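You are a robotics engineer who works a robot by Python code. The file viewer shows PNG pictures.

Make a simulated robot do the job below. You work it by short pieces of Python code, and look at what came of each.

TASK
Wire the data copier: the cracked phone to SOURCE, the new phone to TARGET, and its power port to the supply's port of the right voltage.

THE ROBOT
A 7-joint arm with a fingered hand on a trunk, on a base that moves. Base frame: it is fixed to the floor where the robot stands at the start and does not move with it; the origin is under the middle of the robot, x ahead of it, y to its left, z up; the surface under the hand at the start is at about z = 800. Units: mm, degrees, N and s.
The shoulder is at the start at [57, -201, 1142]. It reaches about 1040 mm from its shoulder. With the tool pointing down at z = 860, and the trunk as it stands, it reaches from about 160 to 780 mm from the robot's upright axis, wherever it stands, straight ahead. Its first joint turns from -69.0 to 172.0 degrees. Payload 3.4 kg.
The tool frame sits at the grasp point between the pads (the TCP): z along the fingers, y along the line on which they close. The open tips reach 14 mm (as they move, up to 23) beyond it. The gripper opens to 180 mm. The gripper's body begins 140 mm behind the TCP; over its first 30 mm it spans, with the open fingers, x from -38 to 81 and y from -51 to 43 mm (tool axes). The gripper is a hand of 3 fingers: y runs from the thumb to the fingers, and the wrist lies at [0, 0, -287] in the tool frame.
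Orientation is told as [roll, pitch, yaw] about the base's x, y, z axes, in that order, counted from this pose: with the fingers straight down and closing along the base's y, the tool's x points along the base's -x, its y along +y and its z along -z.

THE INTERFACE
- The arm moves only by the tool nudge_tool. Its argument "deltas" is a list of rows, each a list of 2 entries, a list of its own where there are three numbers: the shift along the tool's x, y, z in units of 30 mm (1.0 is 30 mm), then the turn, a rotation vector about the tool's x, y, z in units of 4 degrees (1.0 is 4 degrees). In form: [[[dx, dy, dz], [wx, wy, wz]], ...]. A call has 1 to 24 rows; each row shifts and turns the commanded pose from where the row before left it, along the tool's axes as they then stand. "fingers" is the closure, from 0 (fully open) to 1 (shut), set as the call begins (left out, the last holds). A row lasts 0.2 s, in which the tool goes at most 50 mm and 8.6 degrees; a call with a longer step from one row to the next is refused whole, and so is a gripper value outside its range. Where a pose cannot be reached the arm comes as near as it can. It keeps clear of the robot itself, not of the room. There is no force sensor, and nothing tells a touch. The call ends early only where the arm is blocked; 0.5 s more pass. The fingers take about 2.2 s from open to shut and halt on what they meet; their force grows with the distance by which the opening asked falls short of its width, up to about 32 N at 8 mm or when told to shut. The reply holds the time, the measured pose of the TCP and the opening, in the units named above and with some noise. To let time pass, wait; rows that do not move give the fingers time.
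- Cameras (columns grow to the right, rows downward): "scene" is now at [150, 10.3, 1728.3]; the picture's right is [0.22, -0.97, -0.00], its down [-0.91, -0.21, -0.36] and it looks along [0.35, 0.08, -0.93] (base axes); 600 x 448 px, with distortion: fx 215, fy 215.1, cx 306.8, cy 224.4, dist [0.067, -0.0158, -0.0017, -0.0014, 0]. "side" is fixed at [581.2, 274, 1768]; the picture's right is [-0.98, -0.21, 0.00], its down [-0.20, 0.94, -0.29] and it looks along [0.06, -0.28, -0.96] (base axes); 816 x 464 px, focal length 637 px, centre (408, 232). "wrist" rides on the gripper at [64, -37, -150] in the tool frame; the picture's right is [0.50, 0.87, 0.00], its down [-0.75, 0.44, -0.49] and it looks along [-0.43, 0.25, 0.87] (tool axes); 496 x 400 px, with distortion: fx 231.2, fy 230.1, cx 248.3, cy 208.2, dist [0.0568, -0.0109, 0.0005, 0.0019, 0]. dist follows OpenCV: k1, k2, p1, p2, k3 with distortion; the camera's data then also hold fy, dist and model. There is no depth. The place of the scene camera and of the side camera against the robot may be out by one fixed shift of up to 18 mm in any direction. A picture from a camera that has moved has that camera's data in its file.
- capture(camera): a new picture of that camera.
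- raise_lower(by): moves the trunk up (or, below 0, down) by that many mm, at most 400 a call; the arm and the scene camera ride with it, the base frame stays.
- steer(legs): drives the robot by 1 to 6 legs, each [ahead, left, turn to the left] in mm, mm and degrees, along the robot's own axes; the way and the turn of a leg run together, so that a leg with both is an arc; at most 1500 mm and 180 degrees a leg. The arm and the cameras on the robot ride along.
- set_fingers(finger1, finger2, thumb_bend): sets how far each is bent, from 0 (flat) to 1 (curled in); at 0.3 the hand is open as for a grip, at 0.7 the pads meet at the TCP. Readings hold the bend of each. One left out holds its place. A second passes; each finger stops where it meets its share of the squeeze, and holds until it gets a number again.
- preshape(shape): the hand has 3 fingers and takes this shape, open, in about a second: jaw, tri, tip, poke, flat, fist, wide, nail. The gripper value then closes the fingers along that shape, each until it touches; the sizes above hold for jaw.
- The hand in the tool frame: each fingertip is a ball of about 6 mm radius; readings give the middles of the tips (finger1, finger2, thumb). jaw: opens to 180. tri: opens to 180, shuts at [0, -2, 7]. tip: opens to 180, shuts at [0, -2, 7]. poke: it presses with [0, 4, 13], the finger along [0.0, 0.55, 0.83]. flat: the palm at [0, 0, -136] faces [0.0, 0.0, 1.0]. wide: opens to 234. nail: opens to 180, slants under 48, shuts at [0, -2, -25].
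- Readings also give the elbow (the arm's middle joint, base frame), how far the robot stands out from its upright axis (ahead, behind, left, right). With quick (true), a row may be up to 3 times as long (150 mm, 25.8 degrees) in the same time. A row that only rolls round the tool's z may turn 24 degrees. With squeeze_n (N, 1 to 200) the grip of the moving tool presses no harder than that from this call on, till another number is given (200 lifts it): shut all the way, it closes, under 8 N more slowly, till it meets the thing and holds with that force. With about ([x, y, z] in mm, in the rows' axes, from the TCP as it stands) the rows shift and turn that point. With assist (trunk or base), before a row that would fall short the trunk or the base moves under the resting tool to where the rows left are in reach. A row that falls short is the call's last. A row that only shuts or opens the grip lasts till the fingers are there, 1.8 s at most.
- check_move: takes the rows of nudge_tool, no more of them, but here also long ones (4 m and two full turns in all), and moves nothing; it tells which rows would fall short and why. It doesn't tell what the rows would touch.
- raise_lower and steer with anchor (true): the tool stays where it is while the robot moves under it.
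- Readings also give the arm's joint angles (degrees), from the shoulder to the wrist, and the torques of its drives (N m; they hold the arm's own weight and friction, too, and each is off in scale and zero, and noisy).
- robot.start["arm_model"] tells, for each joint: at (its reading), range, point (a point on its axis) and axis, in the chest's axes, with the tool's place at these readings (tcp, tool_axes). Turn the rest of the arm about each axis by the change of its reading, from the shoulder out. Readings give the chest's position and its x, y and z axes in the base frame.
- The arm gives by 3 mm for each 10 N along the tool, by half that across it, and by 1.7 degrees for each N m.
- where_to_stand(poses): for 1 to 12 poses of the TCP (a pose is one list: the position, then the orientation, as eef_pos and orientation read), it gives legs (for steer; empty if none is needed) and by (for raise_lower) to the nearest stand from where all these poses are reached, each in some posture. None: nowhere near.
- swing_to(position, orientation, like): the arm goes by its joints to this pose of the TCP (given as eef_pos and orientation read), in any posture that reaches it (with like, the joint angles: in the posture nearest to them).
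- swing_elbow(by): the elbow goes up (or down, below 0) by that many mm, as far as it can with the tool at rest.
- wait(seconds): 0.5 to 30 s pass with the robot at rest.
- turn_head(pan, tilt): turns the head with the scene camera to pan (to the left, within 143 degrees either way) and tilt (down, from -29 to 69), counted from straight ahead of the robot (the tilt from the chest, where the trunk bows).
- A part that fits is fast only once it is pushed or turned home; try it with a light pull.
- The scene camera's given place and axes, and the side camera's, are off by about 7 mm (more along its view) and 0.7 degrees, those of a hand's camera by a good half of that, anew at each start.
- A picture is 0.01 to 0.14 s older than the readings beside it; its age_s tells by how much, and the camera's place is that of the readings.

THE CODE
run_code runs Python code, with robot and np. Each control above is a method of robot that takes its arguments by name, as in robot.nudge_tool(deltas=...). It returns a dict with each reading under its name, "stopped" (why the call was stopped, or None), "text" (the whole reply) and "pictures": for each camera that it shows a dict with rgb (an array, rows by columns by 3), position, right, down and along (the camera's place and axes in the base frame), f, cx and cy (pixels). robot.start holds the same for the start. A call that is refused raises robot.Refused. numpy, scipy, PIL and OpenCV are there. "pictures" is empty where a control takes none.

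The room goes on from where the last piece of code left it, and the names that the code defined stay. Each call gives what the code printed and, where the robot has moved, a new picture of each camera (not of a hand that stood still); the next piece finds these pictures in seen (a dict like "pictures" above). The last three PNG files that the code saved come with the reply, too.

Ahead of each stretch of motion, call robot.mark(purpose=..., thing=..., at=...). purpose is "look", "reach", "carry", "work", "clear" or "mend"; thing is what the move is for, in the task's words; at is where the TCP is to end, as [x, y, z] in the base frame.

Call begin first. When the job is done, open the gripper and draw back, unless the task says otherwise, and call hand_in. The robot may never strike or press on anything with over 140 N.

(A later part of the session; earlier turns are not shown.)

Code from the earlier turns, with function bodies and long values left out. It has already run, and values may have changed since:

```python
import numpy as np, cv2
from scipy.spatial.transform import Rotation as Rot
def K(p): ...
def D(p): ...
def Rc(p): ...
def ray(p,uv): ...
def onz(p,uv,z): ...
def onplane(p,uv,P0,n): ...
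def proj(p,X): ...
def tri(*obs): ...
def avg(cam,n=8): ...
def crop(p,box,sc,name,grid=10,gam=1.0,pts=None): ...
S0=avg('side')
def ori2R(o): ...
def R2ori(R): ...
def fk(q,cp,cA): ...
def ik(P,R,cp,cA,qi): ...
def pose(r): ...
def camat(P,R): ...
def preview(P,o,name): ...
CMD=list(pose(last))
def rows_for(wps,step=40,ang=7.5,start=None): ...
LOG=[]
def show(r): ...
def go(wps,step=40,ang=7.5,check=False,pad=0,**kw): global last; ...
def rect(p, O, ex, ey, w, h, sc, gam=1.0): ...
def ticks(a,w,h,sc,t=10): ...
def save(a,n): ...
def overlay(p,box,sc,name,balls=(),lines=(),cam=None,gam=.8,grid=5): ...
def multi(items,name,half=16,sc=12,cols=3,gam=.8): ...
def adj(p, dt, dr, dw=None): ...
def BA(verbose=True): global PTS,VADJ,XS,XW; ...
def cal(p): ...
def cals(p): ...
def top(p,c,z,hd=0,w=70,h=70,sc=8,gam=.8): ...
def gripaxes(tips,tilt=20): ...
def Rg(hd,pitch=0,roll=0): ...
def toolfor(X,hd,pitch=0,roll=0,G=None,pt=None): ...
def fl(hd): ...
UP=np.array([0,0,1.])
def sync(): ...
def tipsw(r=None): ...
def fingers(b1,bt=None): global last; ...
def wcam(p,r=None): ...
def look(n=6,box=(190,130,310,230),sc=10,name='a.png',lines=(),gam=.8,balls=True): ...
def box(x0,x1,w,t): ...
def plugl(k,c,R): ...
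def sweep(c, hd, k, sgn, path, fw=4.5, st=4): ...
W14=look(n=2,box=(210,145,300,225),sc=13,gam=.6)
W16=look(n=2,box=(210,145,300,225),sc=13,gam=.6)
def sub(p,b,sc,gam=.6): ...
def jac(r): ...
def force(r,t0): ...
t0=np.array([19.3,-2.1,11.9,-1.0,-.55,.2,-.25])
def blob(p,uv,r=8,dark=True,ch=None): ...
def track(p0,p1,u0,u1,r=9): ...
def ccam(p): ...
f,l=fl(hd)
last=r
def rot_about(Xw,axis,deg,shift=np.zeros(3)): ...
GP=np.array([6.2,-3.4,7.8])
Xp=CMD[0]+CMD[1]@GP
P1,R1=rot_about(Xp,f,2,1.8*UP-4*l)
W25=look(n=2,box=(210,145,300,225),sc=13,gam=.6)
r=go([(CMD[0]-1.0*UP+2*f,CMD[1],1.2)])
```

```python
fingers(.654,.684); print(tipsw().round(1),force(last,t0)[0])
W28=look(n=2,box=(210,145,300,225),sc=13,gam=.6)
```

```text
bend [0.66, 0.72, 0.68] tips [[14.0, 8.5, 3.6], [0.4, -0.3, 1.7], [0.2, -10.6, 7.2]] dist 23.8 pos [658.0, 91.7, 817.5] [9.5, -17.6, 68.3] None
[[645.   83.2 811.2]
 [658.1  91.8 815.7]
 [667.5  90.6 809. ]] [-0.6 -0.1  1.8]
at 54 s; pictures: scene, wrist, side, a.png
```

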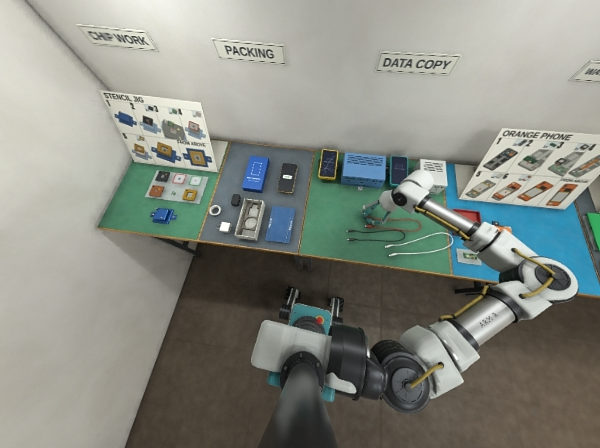

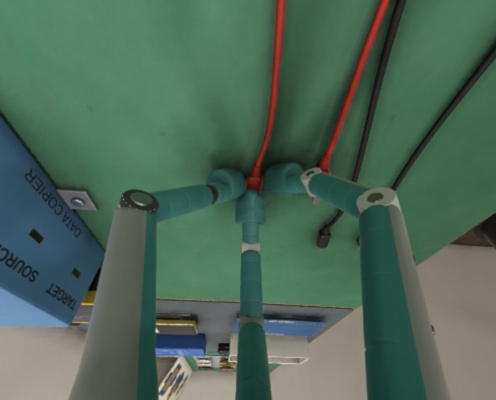

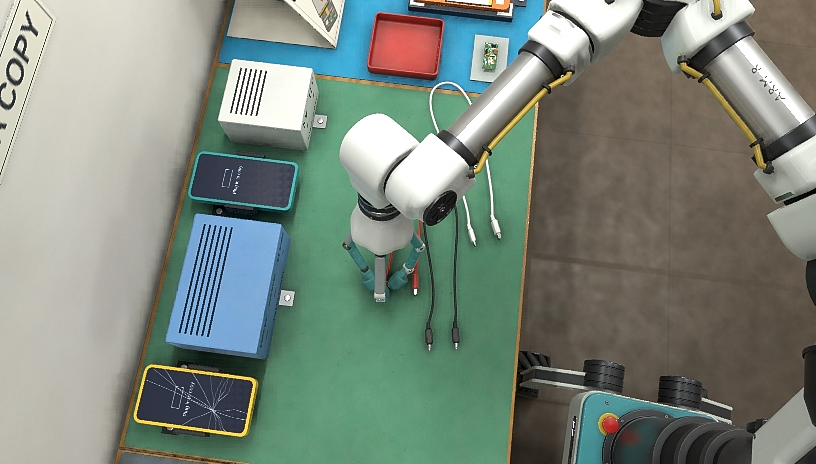

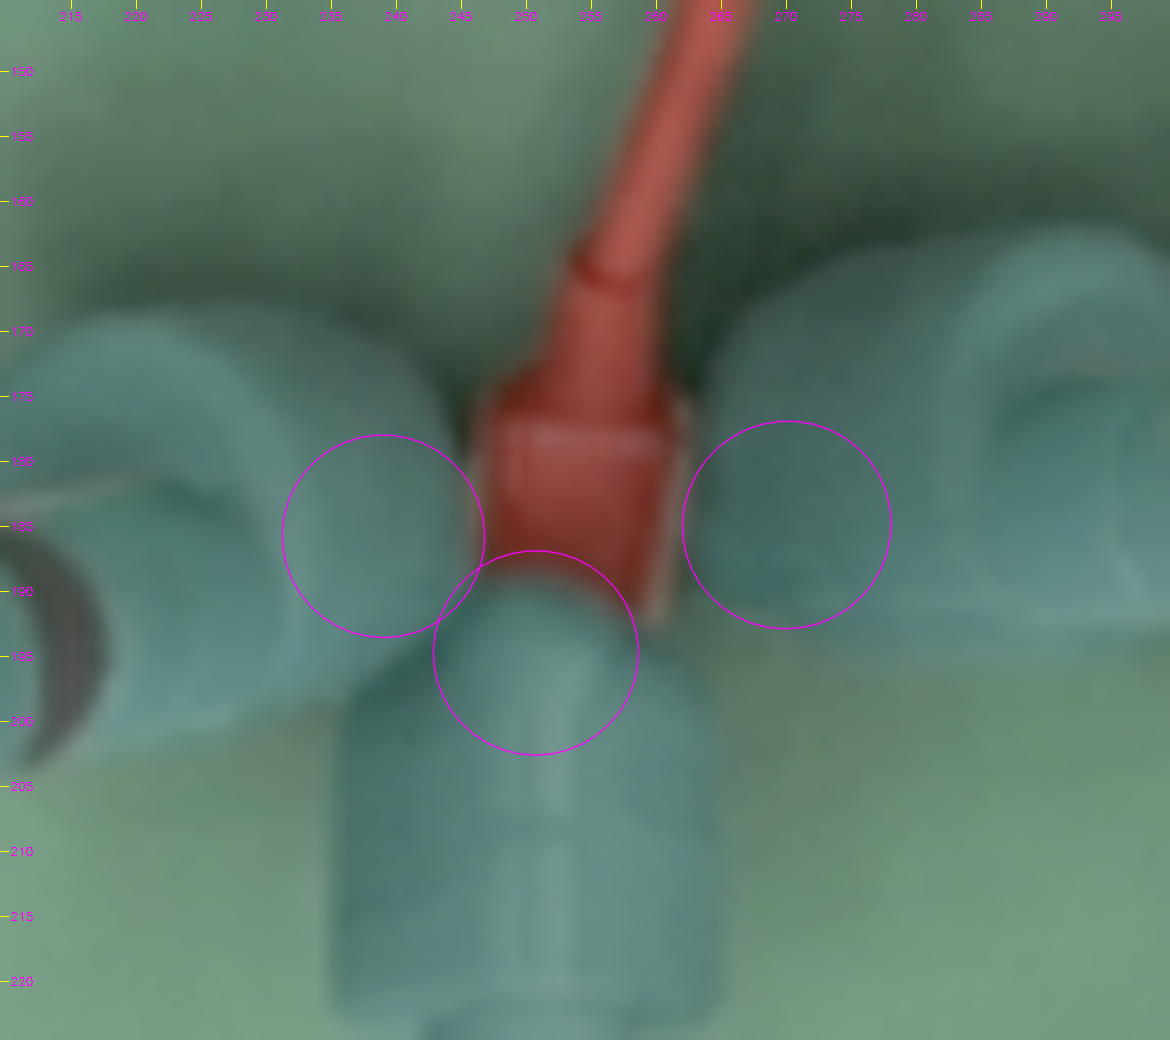

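```python
b=(180,150,410,225)
save(np.vstack([sub(p,b,5) for p in (W14,W16,W28,W25)]),'a.png')
for r in LOG[-12:]: print(r['clock'],r['bend'],r['fingertips'],r['grip_width'])
print(last['text'])
```

```text
36.6 [0.62, 0.58, 0.62] [[20.8, 11.5, 7.1], [-26.3, 14.9, 14.0], [0.8, -24.4, 8.5]] 26.6
39.1 [0.62, 0.72, 0.62] [[20.8, 11.5, 7.1], [-0.3, 0.1, 4.6], [0.2, -25.4, 6.7]] 26.6
41.0 [0.67, 0.72, 0.69] [[11.5, 7.6, 7.3], [0.6, 0.9, 3.4], [-0.1, -10.3, 7.4]] 5.9
42.5 [0.65, 0.72, 0.65] [[13.7, 7.6, 7.2], [-0.6, 0.4, 3.9], [-0.6, -17.7, 8.5]] 15.8
43.6 [0.65, 0.72, 0.63] [[14.7, 7.8, 7.1], [-0.6, 0.4, 3.9], [0.5, -19.5, 7.4]] 17.1
45.1 [0.69, 0.71, 0.67] [[8.2, 3.0, 6.2], [-1.9, 0.6, 4.3], [0.1, -12.6, 8.7]] 3.2
46.7 [0.67, 0.72, 0.67] [[11.6, 6.5, 5.9], [-0.3, -0.1, 2.6], [0.7, -12.1, 6.8]] 7.2
47.9 [0.69, 0.71, 0.69] [[4.8, 9.6, 6.3], [-2.4, -0.2, 4.9], [-0.1, -10.7, 9.0]] 5.5
49.5 [0.7, 0.72, 0.68] [[-3.3, 14.8, 6.6], [0.3, 0.5, 3.7], [-0.4, -10.6, 6.7]] 11.4
51.2 [0.64, 0.72, 0.64] [[13.7, 14.7, 6.9], [-0.1, 0.2, 3.9], [-0.2, -19.3, 6.7]] 22.6
52.4 [0.64, 0.72, 0.64] [[13.7, 14.7, 6.9], [-0.1, 1.2, 4.5], [-0.2, -19.3, 6.7]] 22.6
53.9 [0.66, 0.72, 0.68] [[14.0, 8.5, 3.6], [0.4, -0.3, 1.7], [0.2, -10.6, 7.2]] 9.9
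clock: 53.9
eef_pos: [658.0, 91.7, 817.5]
orientation: [9.5, -17.6, 68.3]
grip_width: 9.9
shape: fingers
bend: [0.66, 0.72, 0.68]
fingertips: [[14.0, 8.5, 3.6], [0.4, -0.3, 1.7], [0.2, -10.6, 7.2]]
joint angles: [105.0, 51.9, -105.8, 109.8, 105.2, -64.7, -107.0]
joint torques: [18.36, -1.84, 11.33, -0.99, -0.69, 0.2, -0.24]
elbow: [396.3, -237.7, 1173.1]
trunk travel left (down, up): [-250.0, 292.0]
robot x, y, heading: [81.8, 243.4, -0.2]
stands out: [646.0, 277.0, 264.0, 568.0]
chest position: [120.3, 240.0, 1144.9]
chest axes: [[0.9921, 0.0004, -0.1255], [0.0001, 1.0, 0.0045], [0.1255, -0.0045, 0.9921]]
head pan, tilt: [13.0, 68.7]
at 54 s; pictures: a.png
```

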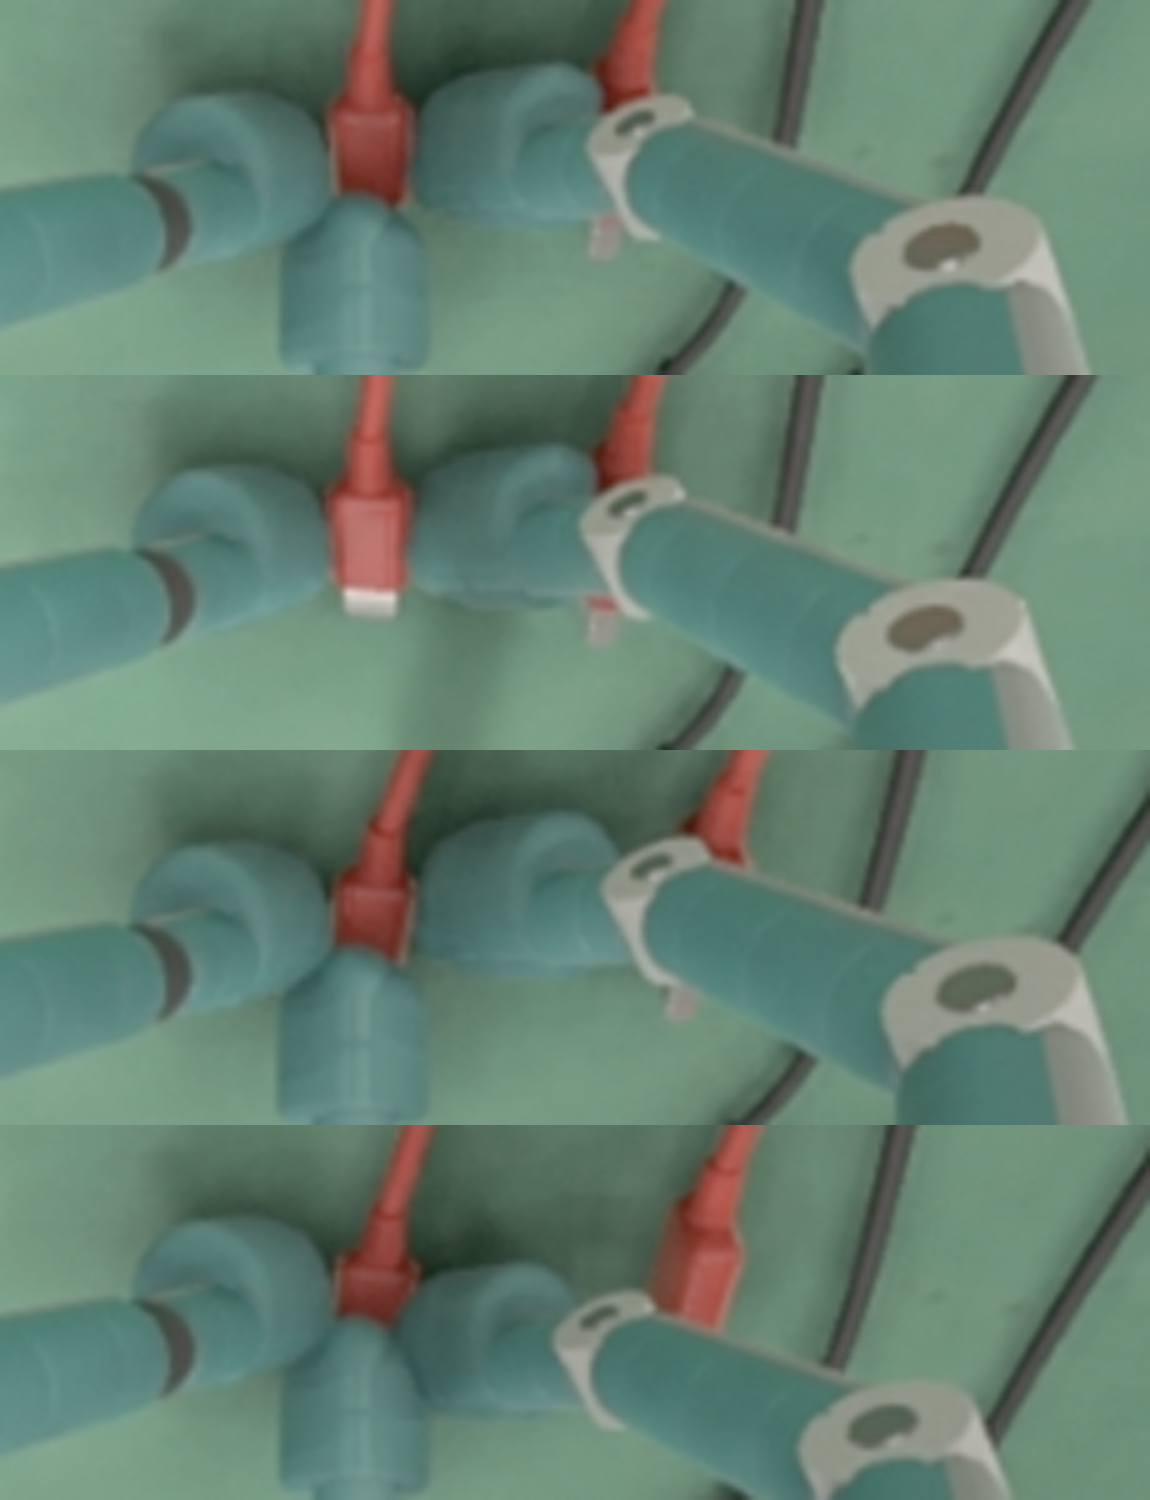

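```python
r=robot.set_fingers(finger2=0.0); last=r; LOG.append(r); print(r['bend'],r['fingertips'],tipsw().round(1),force(last,t0)[0])
W29=look(n=1,box=(210,145,300,225),sc=8,gam=.6,name='b.png')
t=tipsw(); Xp=CMD[0]+CMD[1]@np.mean(np.array(r['fingertips'])[[0,2]],0)
rl=np.clip(-np.degrees(np.arcsin((t[0,2]-t[2,2])/24))*.7,-4,4); print(rl)
P1,R1=rot_about(Xp,f,rl,-3*UP)
r=go([(P1,R1,1.5)]); print(r['bend'],tipsw().round(1),force(last,t0)[0])
W30=look(n=2,box=(210,145,300,225),sc=13,gam=.6)
```

```text
[0.65, 0.16, 0.68] [[15.3, 8.6, 7.6], [-100.0, 58.5, -3.7], [0.2, -10.6, 7.2]] [[645.2  82.8 807.3]
 [639.6 197.  860.5]
 [668.4  89.9 809.2]] [ 0.6 -0.7  2.1]
3.2671070908390054
t 57.0 pos [657.5, 90.7, 819.0] ori [12.5, -16.0, 67.4] w 9.4 stop None
 tips [[13.4, 8.0, 9.2], [-119.0, 68.9, -16.0], [0.3, -11.2, 8.9]] q [104.6, 49.9, -105.0, 106.0, 108.8, -67.9, -108.7] tq [15.74, -3.68, 9.0, -0.93, -0.39, 0.47, -0.28] cmd [658.5  90.3 813.5] [ 12.6 -16.   67.1]
[0.65, 0.01, 0.69] [[644.3  84.4 808.3]
 [639.3 213.1 881.2]
 [666.9  89.8 808.2]] [-1.  -2.6  8.2]
at 57 s; pictures: scene, wrist, side, b.png, a.png
```

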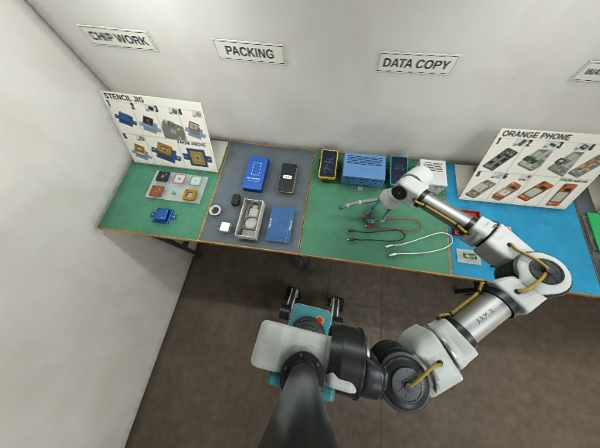

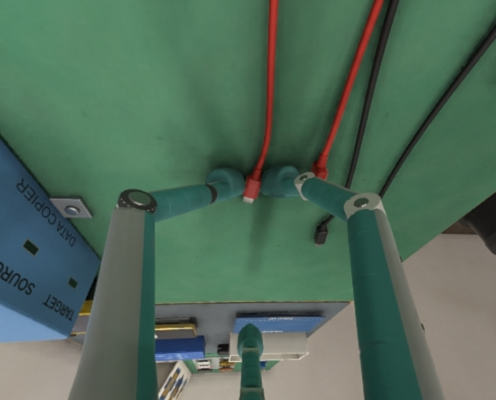

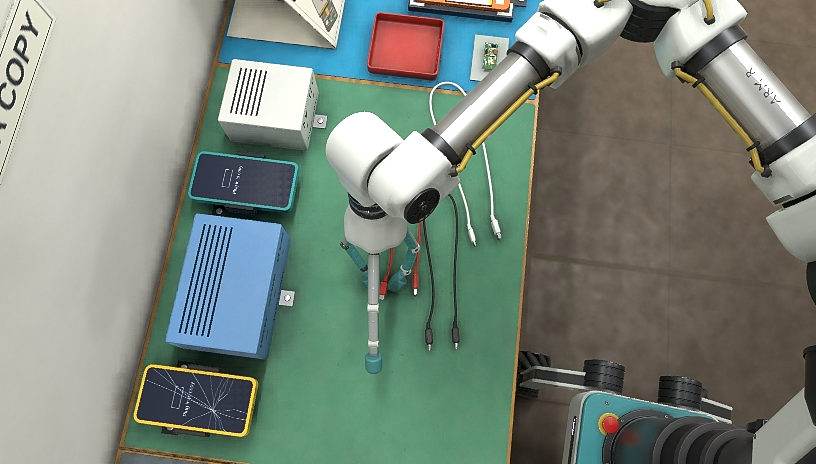

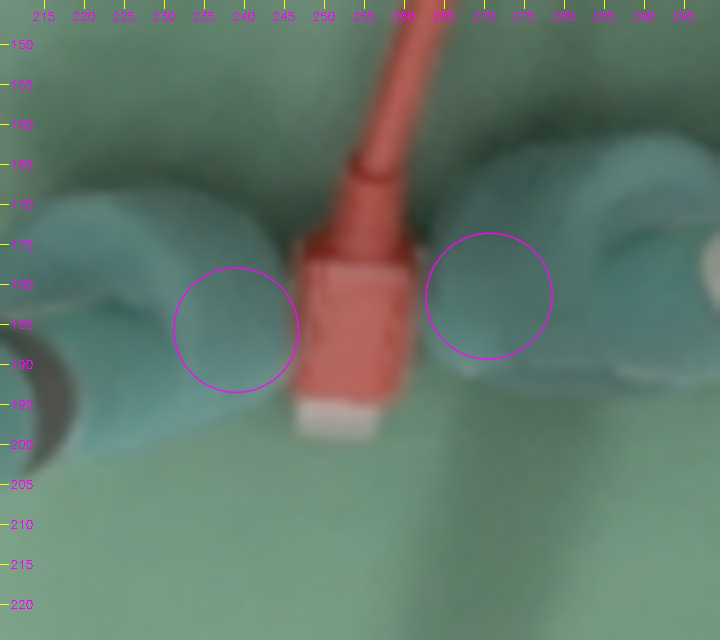

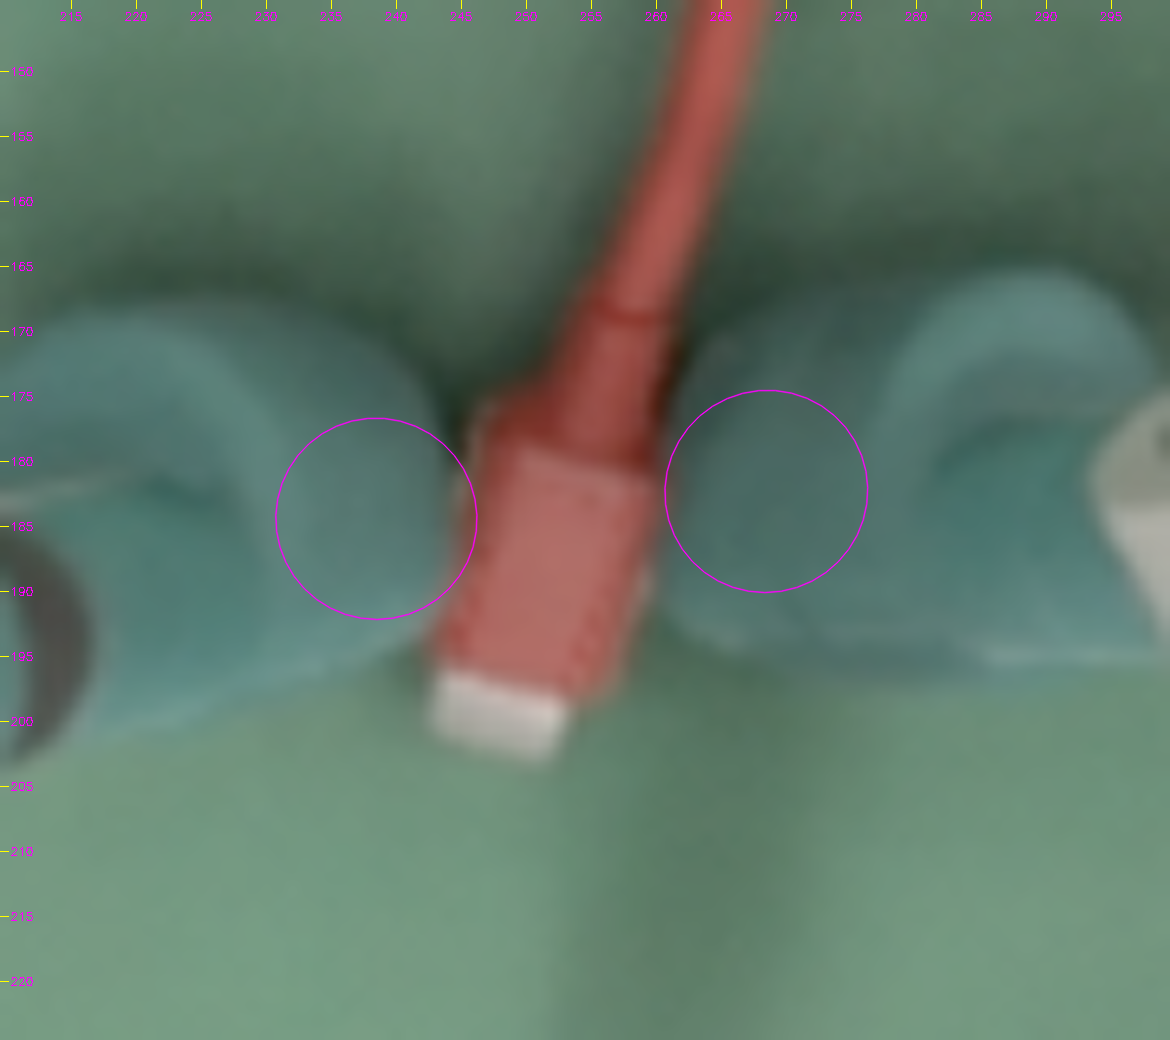

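```python
Xp=CMD[0]+CMD[1]@GP
P1,R1=rot_about(Xp,f,-1.5,3.6*UP)
hd=89; f,l=fl(hd); Xp=P1+R1@GP; G=Rot.from_rotvec(UP*np.radians(-9)).as_matrix(); P2=Xp+G@(P1-Xp)+7*f; R2=G@R1
r=go([(P1,R1,2),(P2,R2,2.5)]); print(r['bend'],tipsw().round(1),force(last,t0)[0])
W31=look(n=2,box=(210,145,300,225),sc=13,gam=.6)
```

```text
t 59.0 pos [659.1, 97.8, 818.0] ori [11.1, -17.0, 58.6] w 13.4 stop None
 tips [[25.7, 2.0, 3.9], [-119.0, 68.9, -16.0], [-0.1, -7.1, 6.6]] q [106.1, 52.1, -107.3, 111.6, 103.7, -62.3, -96.0] tq [17.44, -2.37, 10.8, -0.73, -0.28, 0.24, -0.21] cmd [659.   97.3 817.1] [ 11.2 -16.7  58.5]
[0.63, 0.01, 0.7] [[644.5  79.1 807.2]
 [658.9 221.3 880.5]
 [665.2  96.9 810.5]] [ 0.  -1.3  3.2]
at 59 s; pictures: scene, wrist, side, a.png
```

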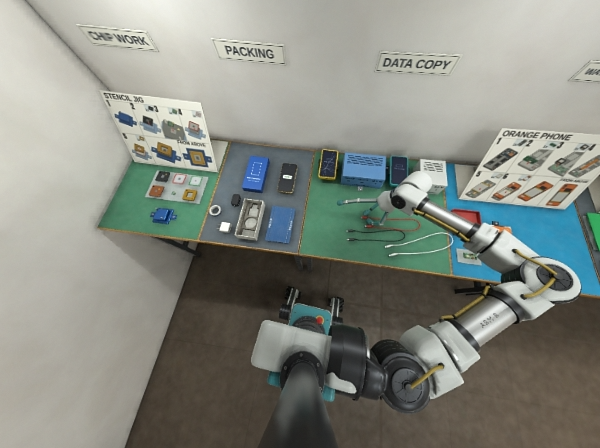

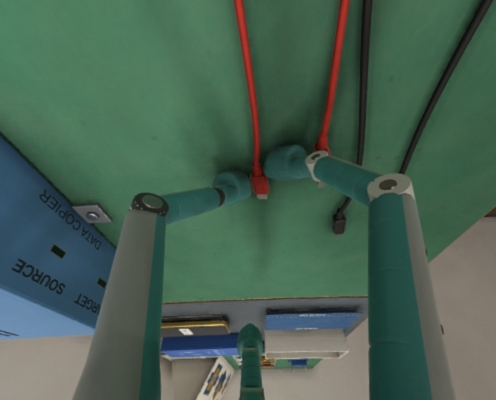

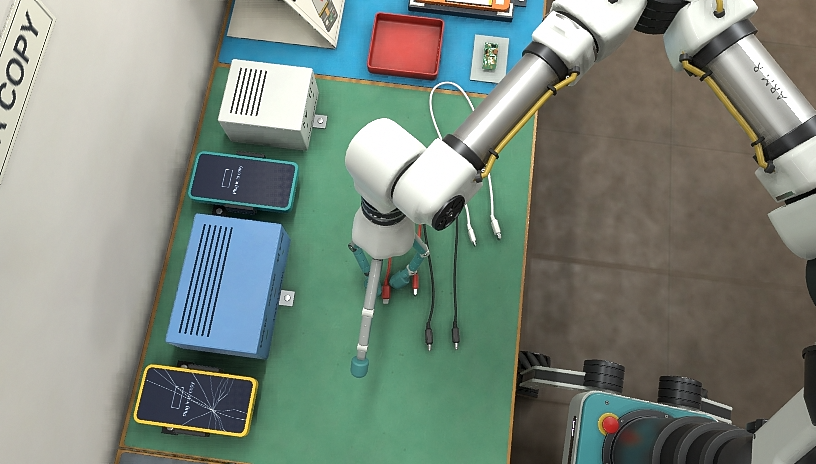

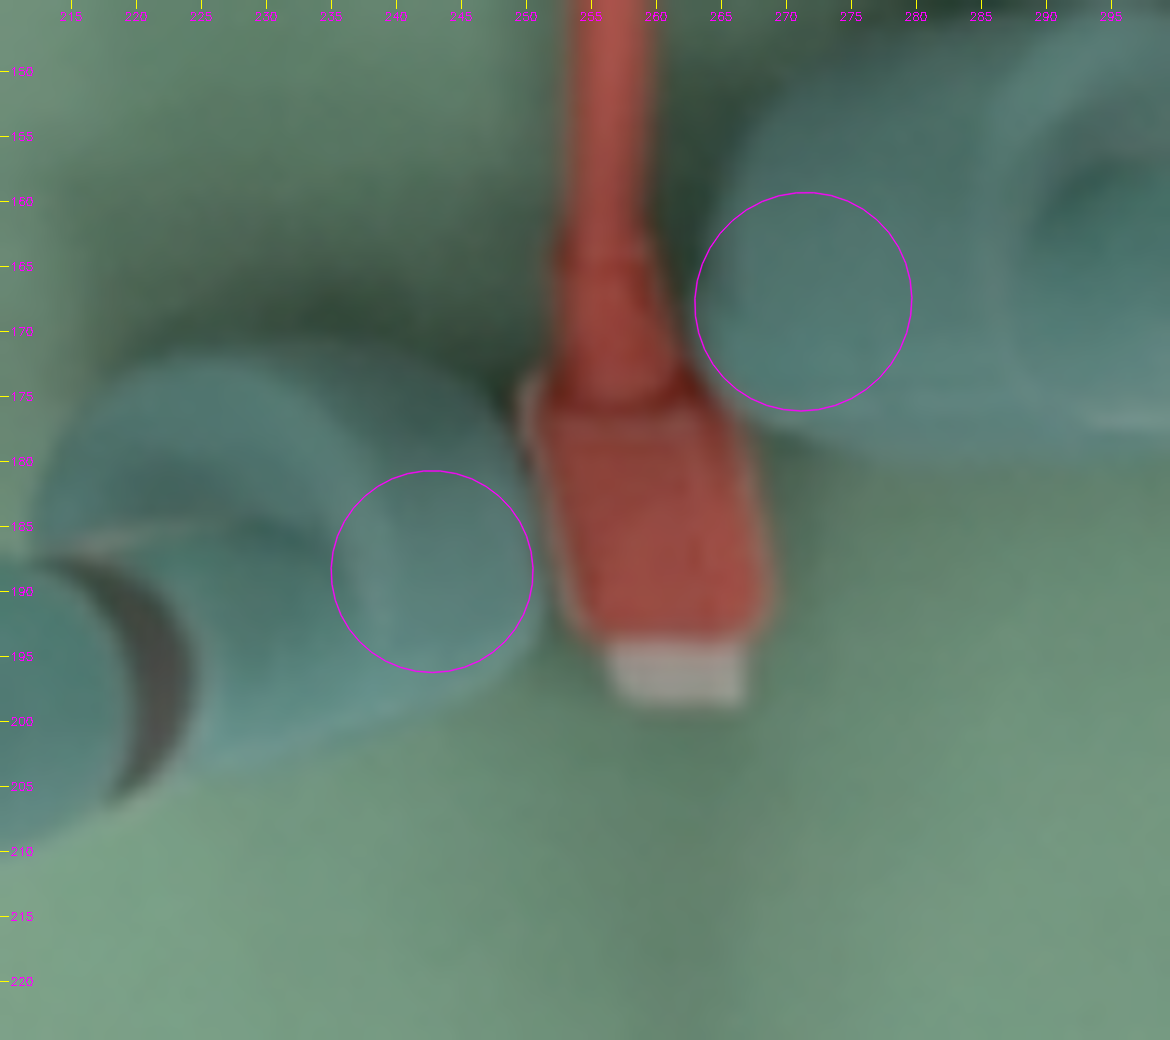

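```python
r=go([(CMD[0]+14*UP,CMD[1],5)]); print(r['bend'],tipsw().round(1),force(last,t0)[0])
W32=look(n=2,box=(210,135,300,215),sc=13,gam=.6); S32=avg('side',2); crop(S32,(360,265,420,315),16,'b.png',gam=.6)
```

```text
t 60.1 pos [658.9, 98.1, 831.5] ori [11.2, -17.0, 58.6] w 9.8 stop None
 tips [[14.2, 8.2, 6.9], [-119.6, 69.6, -15.1], [-0.4, -10.8, 7.2]] q [106.9, 52.4, -106.3, 111.8, 104.7, -63.6, -95.9] tq [19.1, -1.91, 12.08, -1.05, -0.5, 0.14, -0.29] cmd [659.   97.3 831.1] [ 11.2 -16.7  58.5]
[0.65, 0.0, 0.68] [[644.6  92.7 822.4]
 [658.4 222.7 893.6]
 [668.3  95.9 822.9]] [ 0.3  0.2 -0.4]
at 60 s; pictures: scene, wrist, side, a.png, b.png
```

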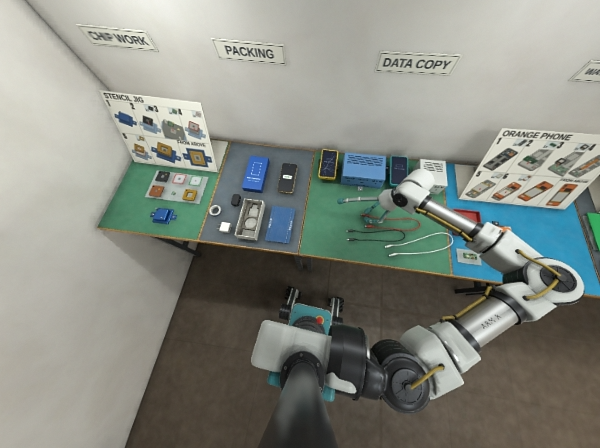

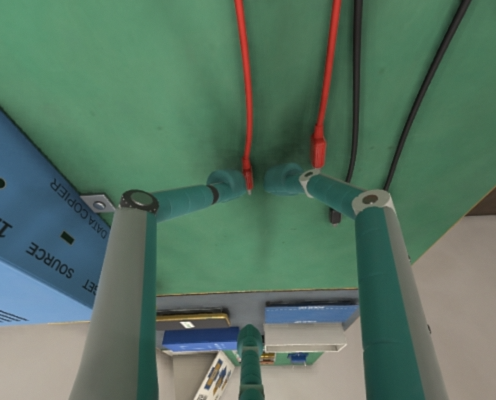

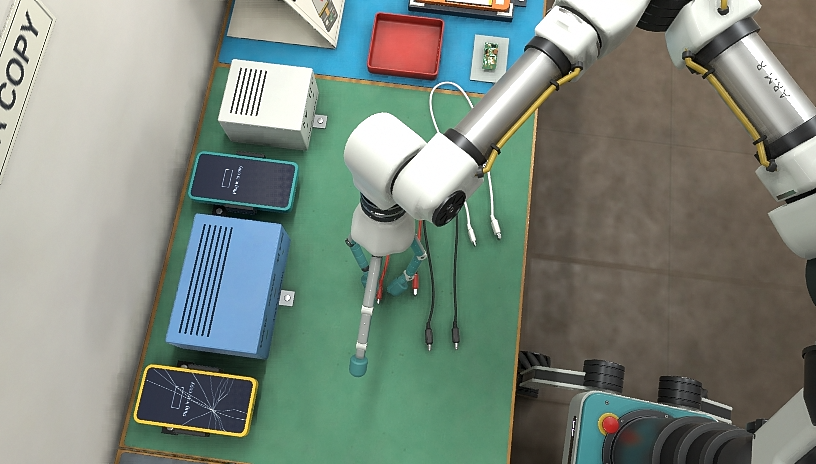

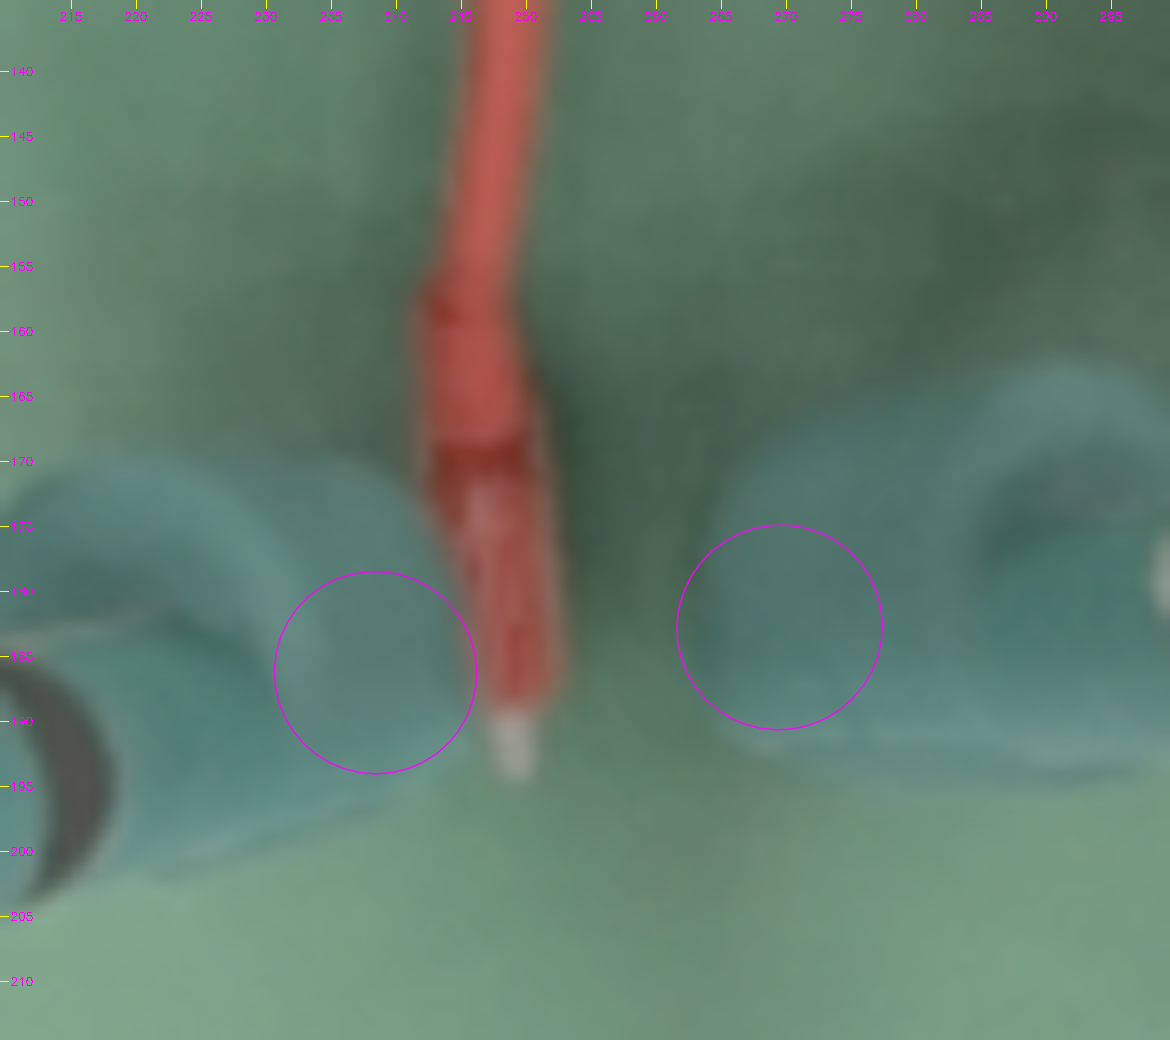

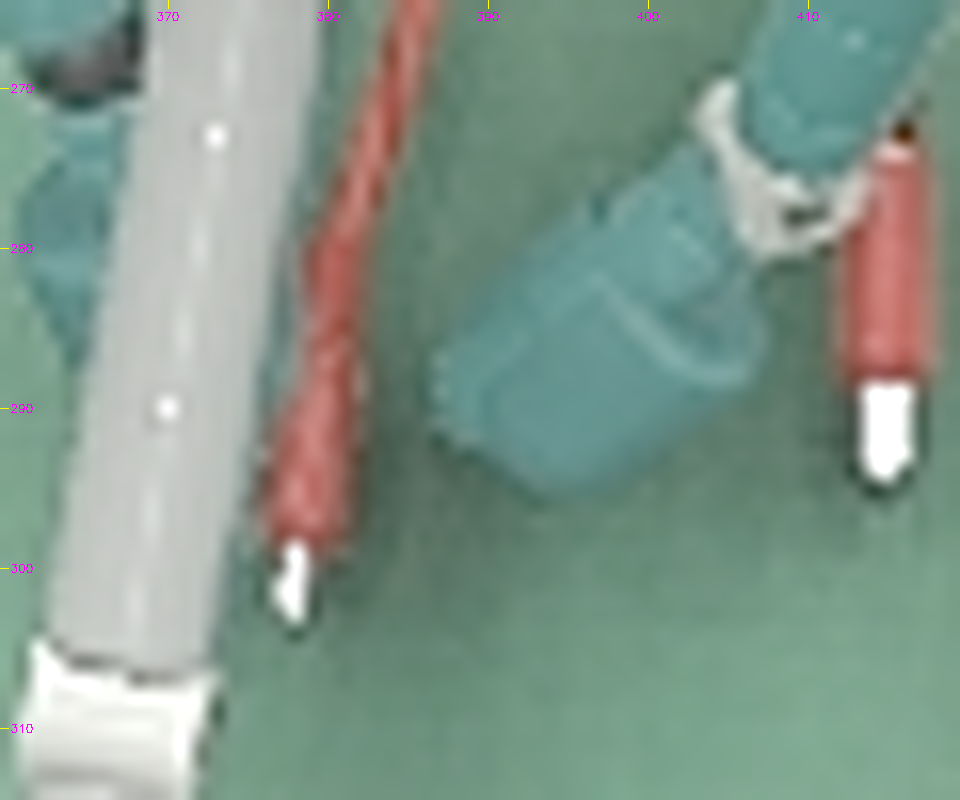

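```python
crop(W32,(295,105,345,185),12,'b.png',grid=5,gam=.7)
a=onz(cals(S32),(414.8,294.5),815); b=onz(cals(S32),(415.3,274),817); print(a,b,np.degrees(np.arctan2(*(a-b)[1::-1])))
a=onz(cals(S0),(414.8,294.5),815); print(a)
q=cal(W32); c=np.array([609.9,70.9,809]); overlay(q,(295,105,345,185),12,'b.png',[],plugl('A',c,Rg(100.5,0,90)))
overlay(cals(S0),(400,262,430,302),24,'c.png',[],plugl('A',c,Rg(100.5,0,90)))
```

```text
[606.63405617  91.46188219 815.        ] [612.24302351  60.69569638 817.        ] 100.33209264460531
[606.63405617  91.46188219 815.        ]
at 60 s; pictures: b.png, c.png
```

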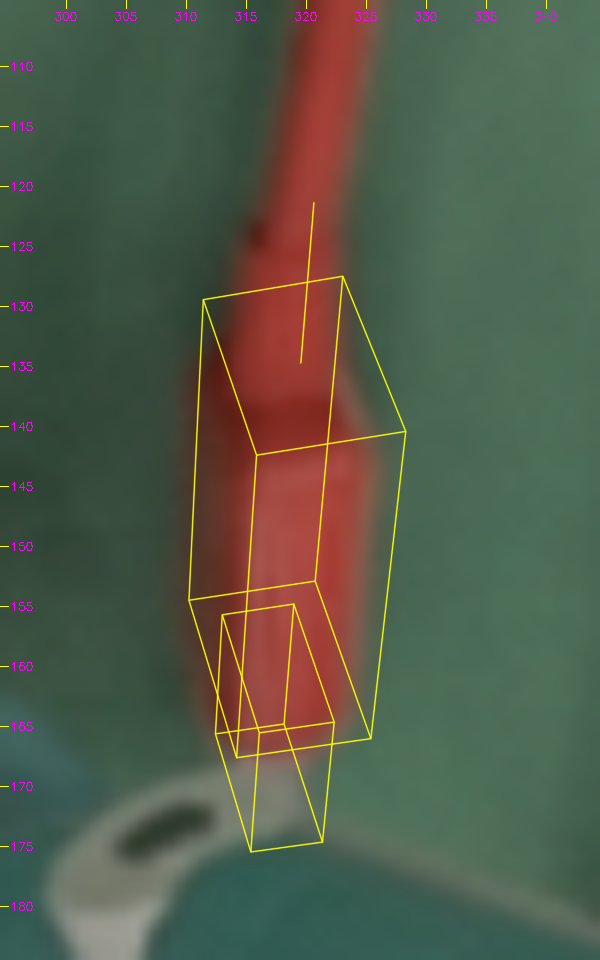

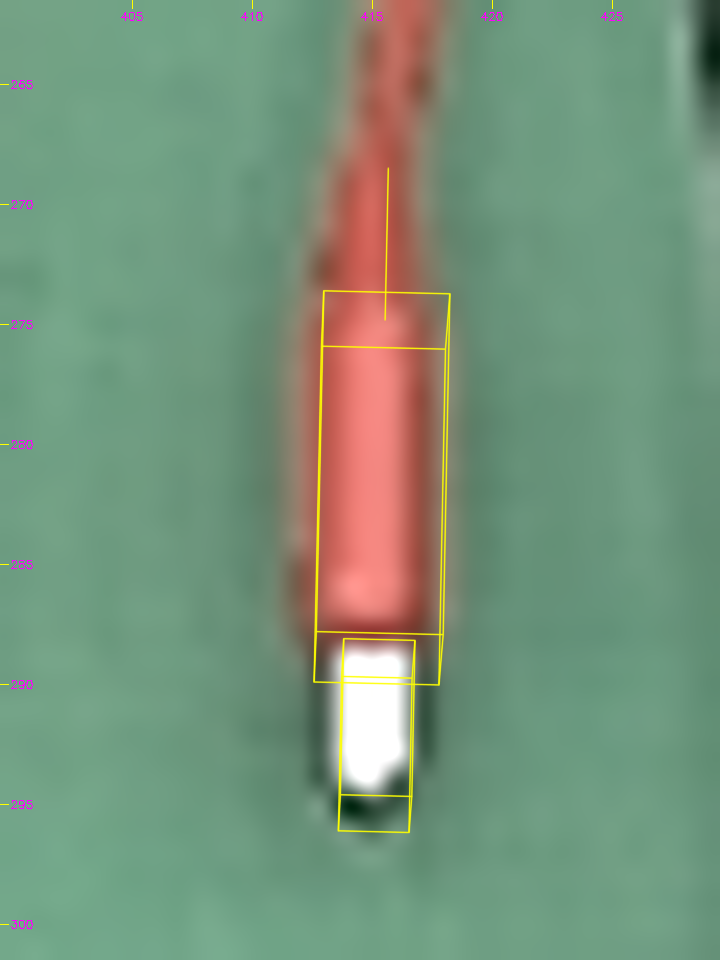

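```python
c=np.array([610.5,71,0]); hd=100.5; f,l=fl(hd)
pathA=[(-6.5,30),(-6.5,19.0),(3,19.0),(9,17.3),(13.5,15.6),(15.5,14.9)]
w=sweep(c,hd,'A',1,pathA,fw=5.5,st=3.2)
robot.mark(purpose='work',thing='red cable, copier plug: roll it flat',at=list(map(float,w[-1][0].round())))
r=go([(CMD[0]+12*UP+15*l,CMD[1],20),(w[0][0]+8*UP,w[0][1],25)])
r=robot.set_fingers(finger1=.625,finger2=.72,thumb_bend=.60); last=r; LOG.append(r); print(r['bend'])
r=go(w); print(r['bend'],tipsw().round(1),force(r,t0)[0])
W33=look(n=2,box=(190,145,310,225),sc=10,gam=.6)
```

```text
t 61.6 pos [600.8, 73.6, 844.0] ori [10.4, -17.3, 70.5] w 9.9 stop None
 tips [[14.2, 8.2, 6.9], [-119.6, 69.6, -15.1], [-0.4, -10.8, 7.2]] q [108.6, 59.3, -105.8, 119.6, 106.7, -67.9, -106.5] tq [16.97, -3.45, 11.69, -0.92, -0.54, 0.11, -0.29] cmd [599.5  71.8 843.2] [ 10.5 -17.1  70.2]
[0.62, 0.63, 0.6]
t 65.5 pos [621.9, 75.2, 820.0] ori [10.4, -17.3, 70.5] w 31.3 stop None
 tips [[20.3, 12.3, 7.6], [1.0, 0.9, 4.1], [0.2, -29.0, 7.6]] q [105.3, 56.5, -105.6, 115.3, 105.3, -66.4, -108.4] tq [17.19, -2.8, 11.92, -1.05, -0.59, 0.24, -0.29] cmd [621.1  75.8 820.1] [ 10.5 -17.1  70.2]
[0.62, 0.72, 0.6] [[603.3  62.9 808.9]
 [620.4  75.9 816. ]
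 [648.7  69.5 807.8]] [-0.4 -0.6  2.2]
at 66 s; pictures: scene, wrist, side, a.png
```

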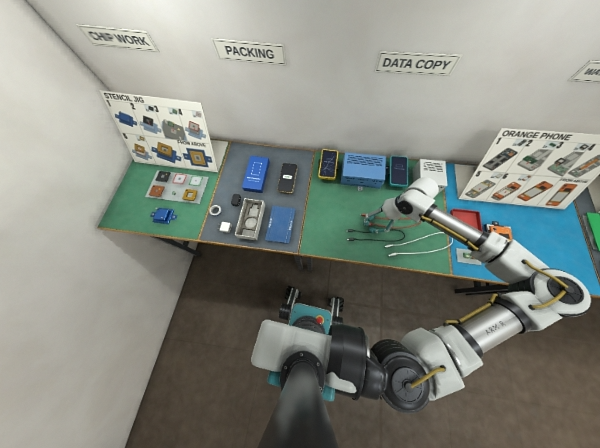

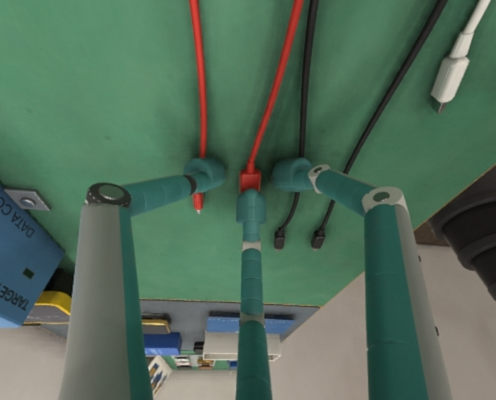

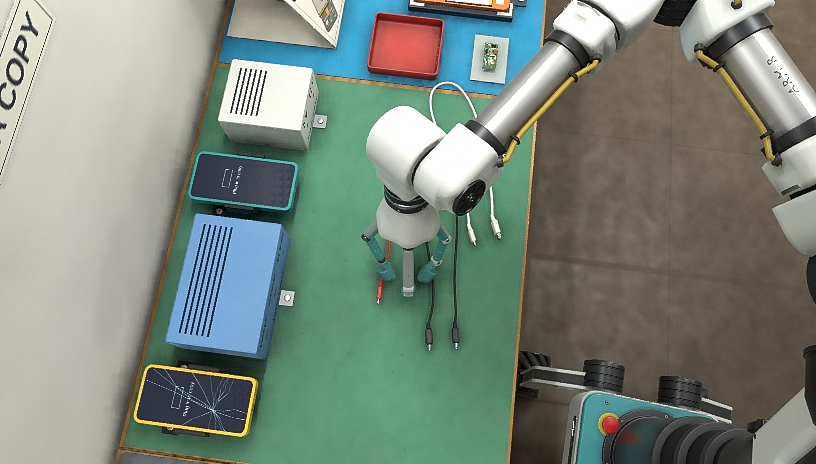

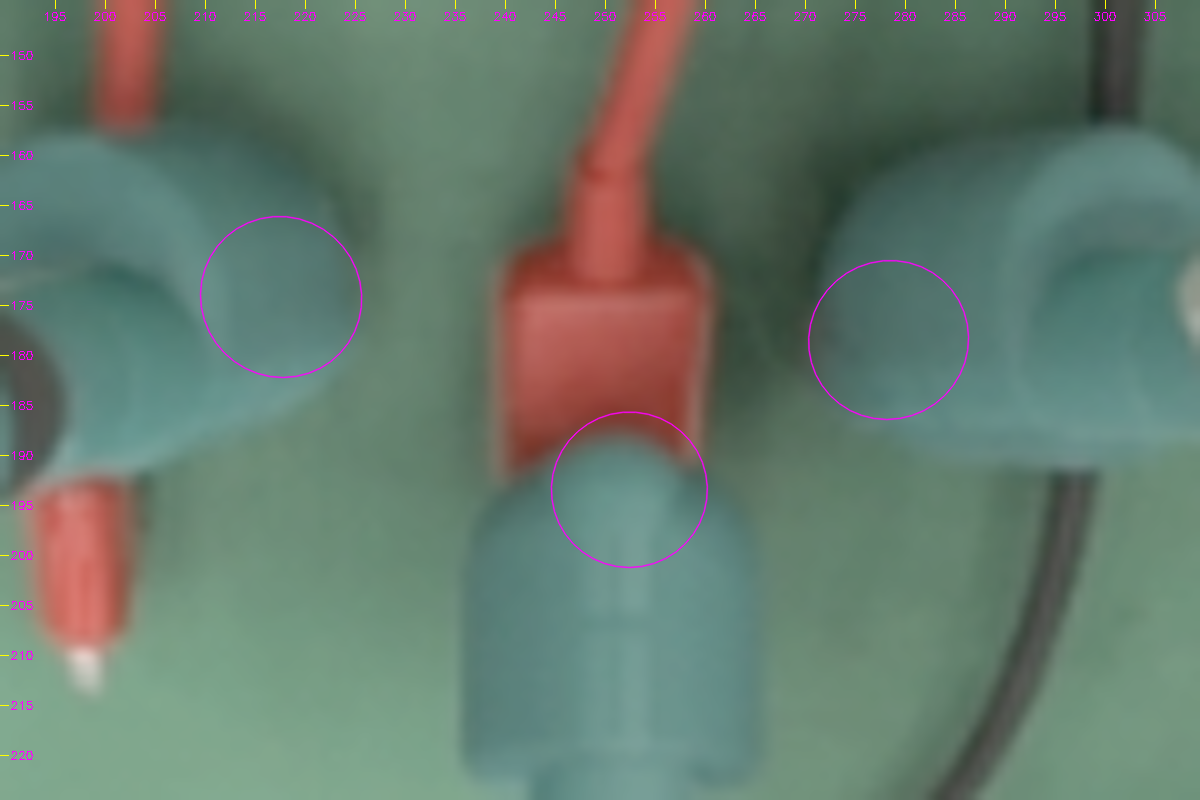

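```python
robot.mark(purpose='reach',thing='red cable, copier plug: pinch its narrow sides',at=list(map(float,CMD[0].round())))
fingers(.658,.658); print(tipsw().round(1),force(last,t0)[0])
W34=look(n=1,box=(210,145,300,225),sc=8,gam=.6,name='b.png')
r=robot.set_fingers(finger2=0.0); last=r; LOG.append(r); print(r['bend'],r['fingertips'],tipsw().round(1),force(last,t0)[0])
W35=look(n=2,box=(210,145,300,225),sc=13,gam=.6)
```

```text
bend [0.65, 0.72, 0.65] tips [[14.5, 9.2, 6.6], [1.0, 0.9, 4.1], [0.6, -18.3, 7.3]] dist 30.8 pos [622.0, 75.2, 820.0] [10.4, -17.3, 70.5] None
[[608.2  66.9 811.1]
 [620.5  75.9 816. ]
 [638.6  72.  809.8]] [-0.1 -0.3  1.6]
[0.65, 0.2, 0.65] [[14.5, 9.2, 6.6], [-96.3, 55.4, -1.2], [0.6, -18.3, 7.3]] [[608.1  66.8 811.1]
 [600.3 176.8 859.3]
 [638.5  71.9 809.8]] [-0.2 -0.5  1.8]
at 68 s; pictures: scene, wrist, side, b.png, a.png
```

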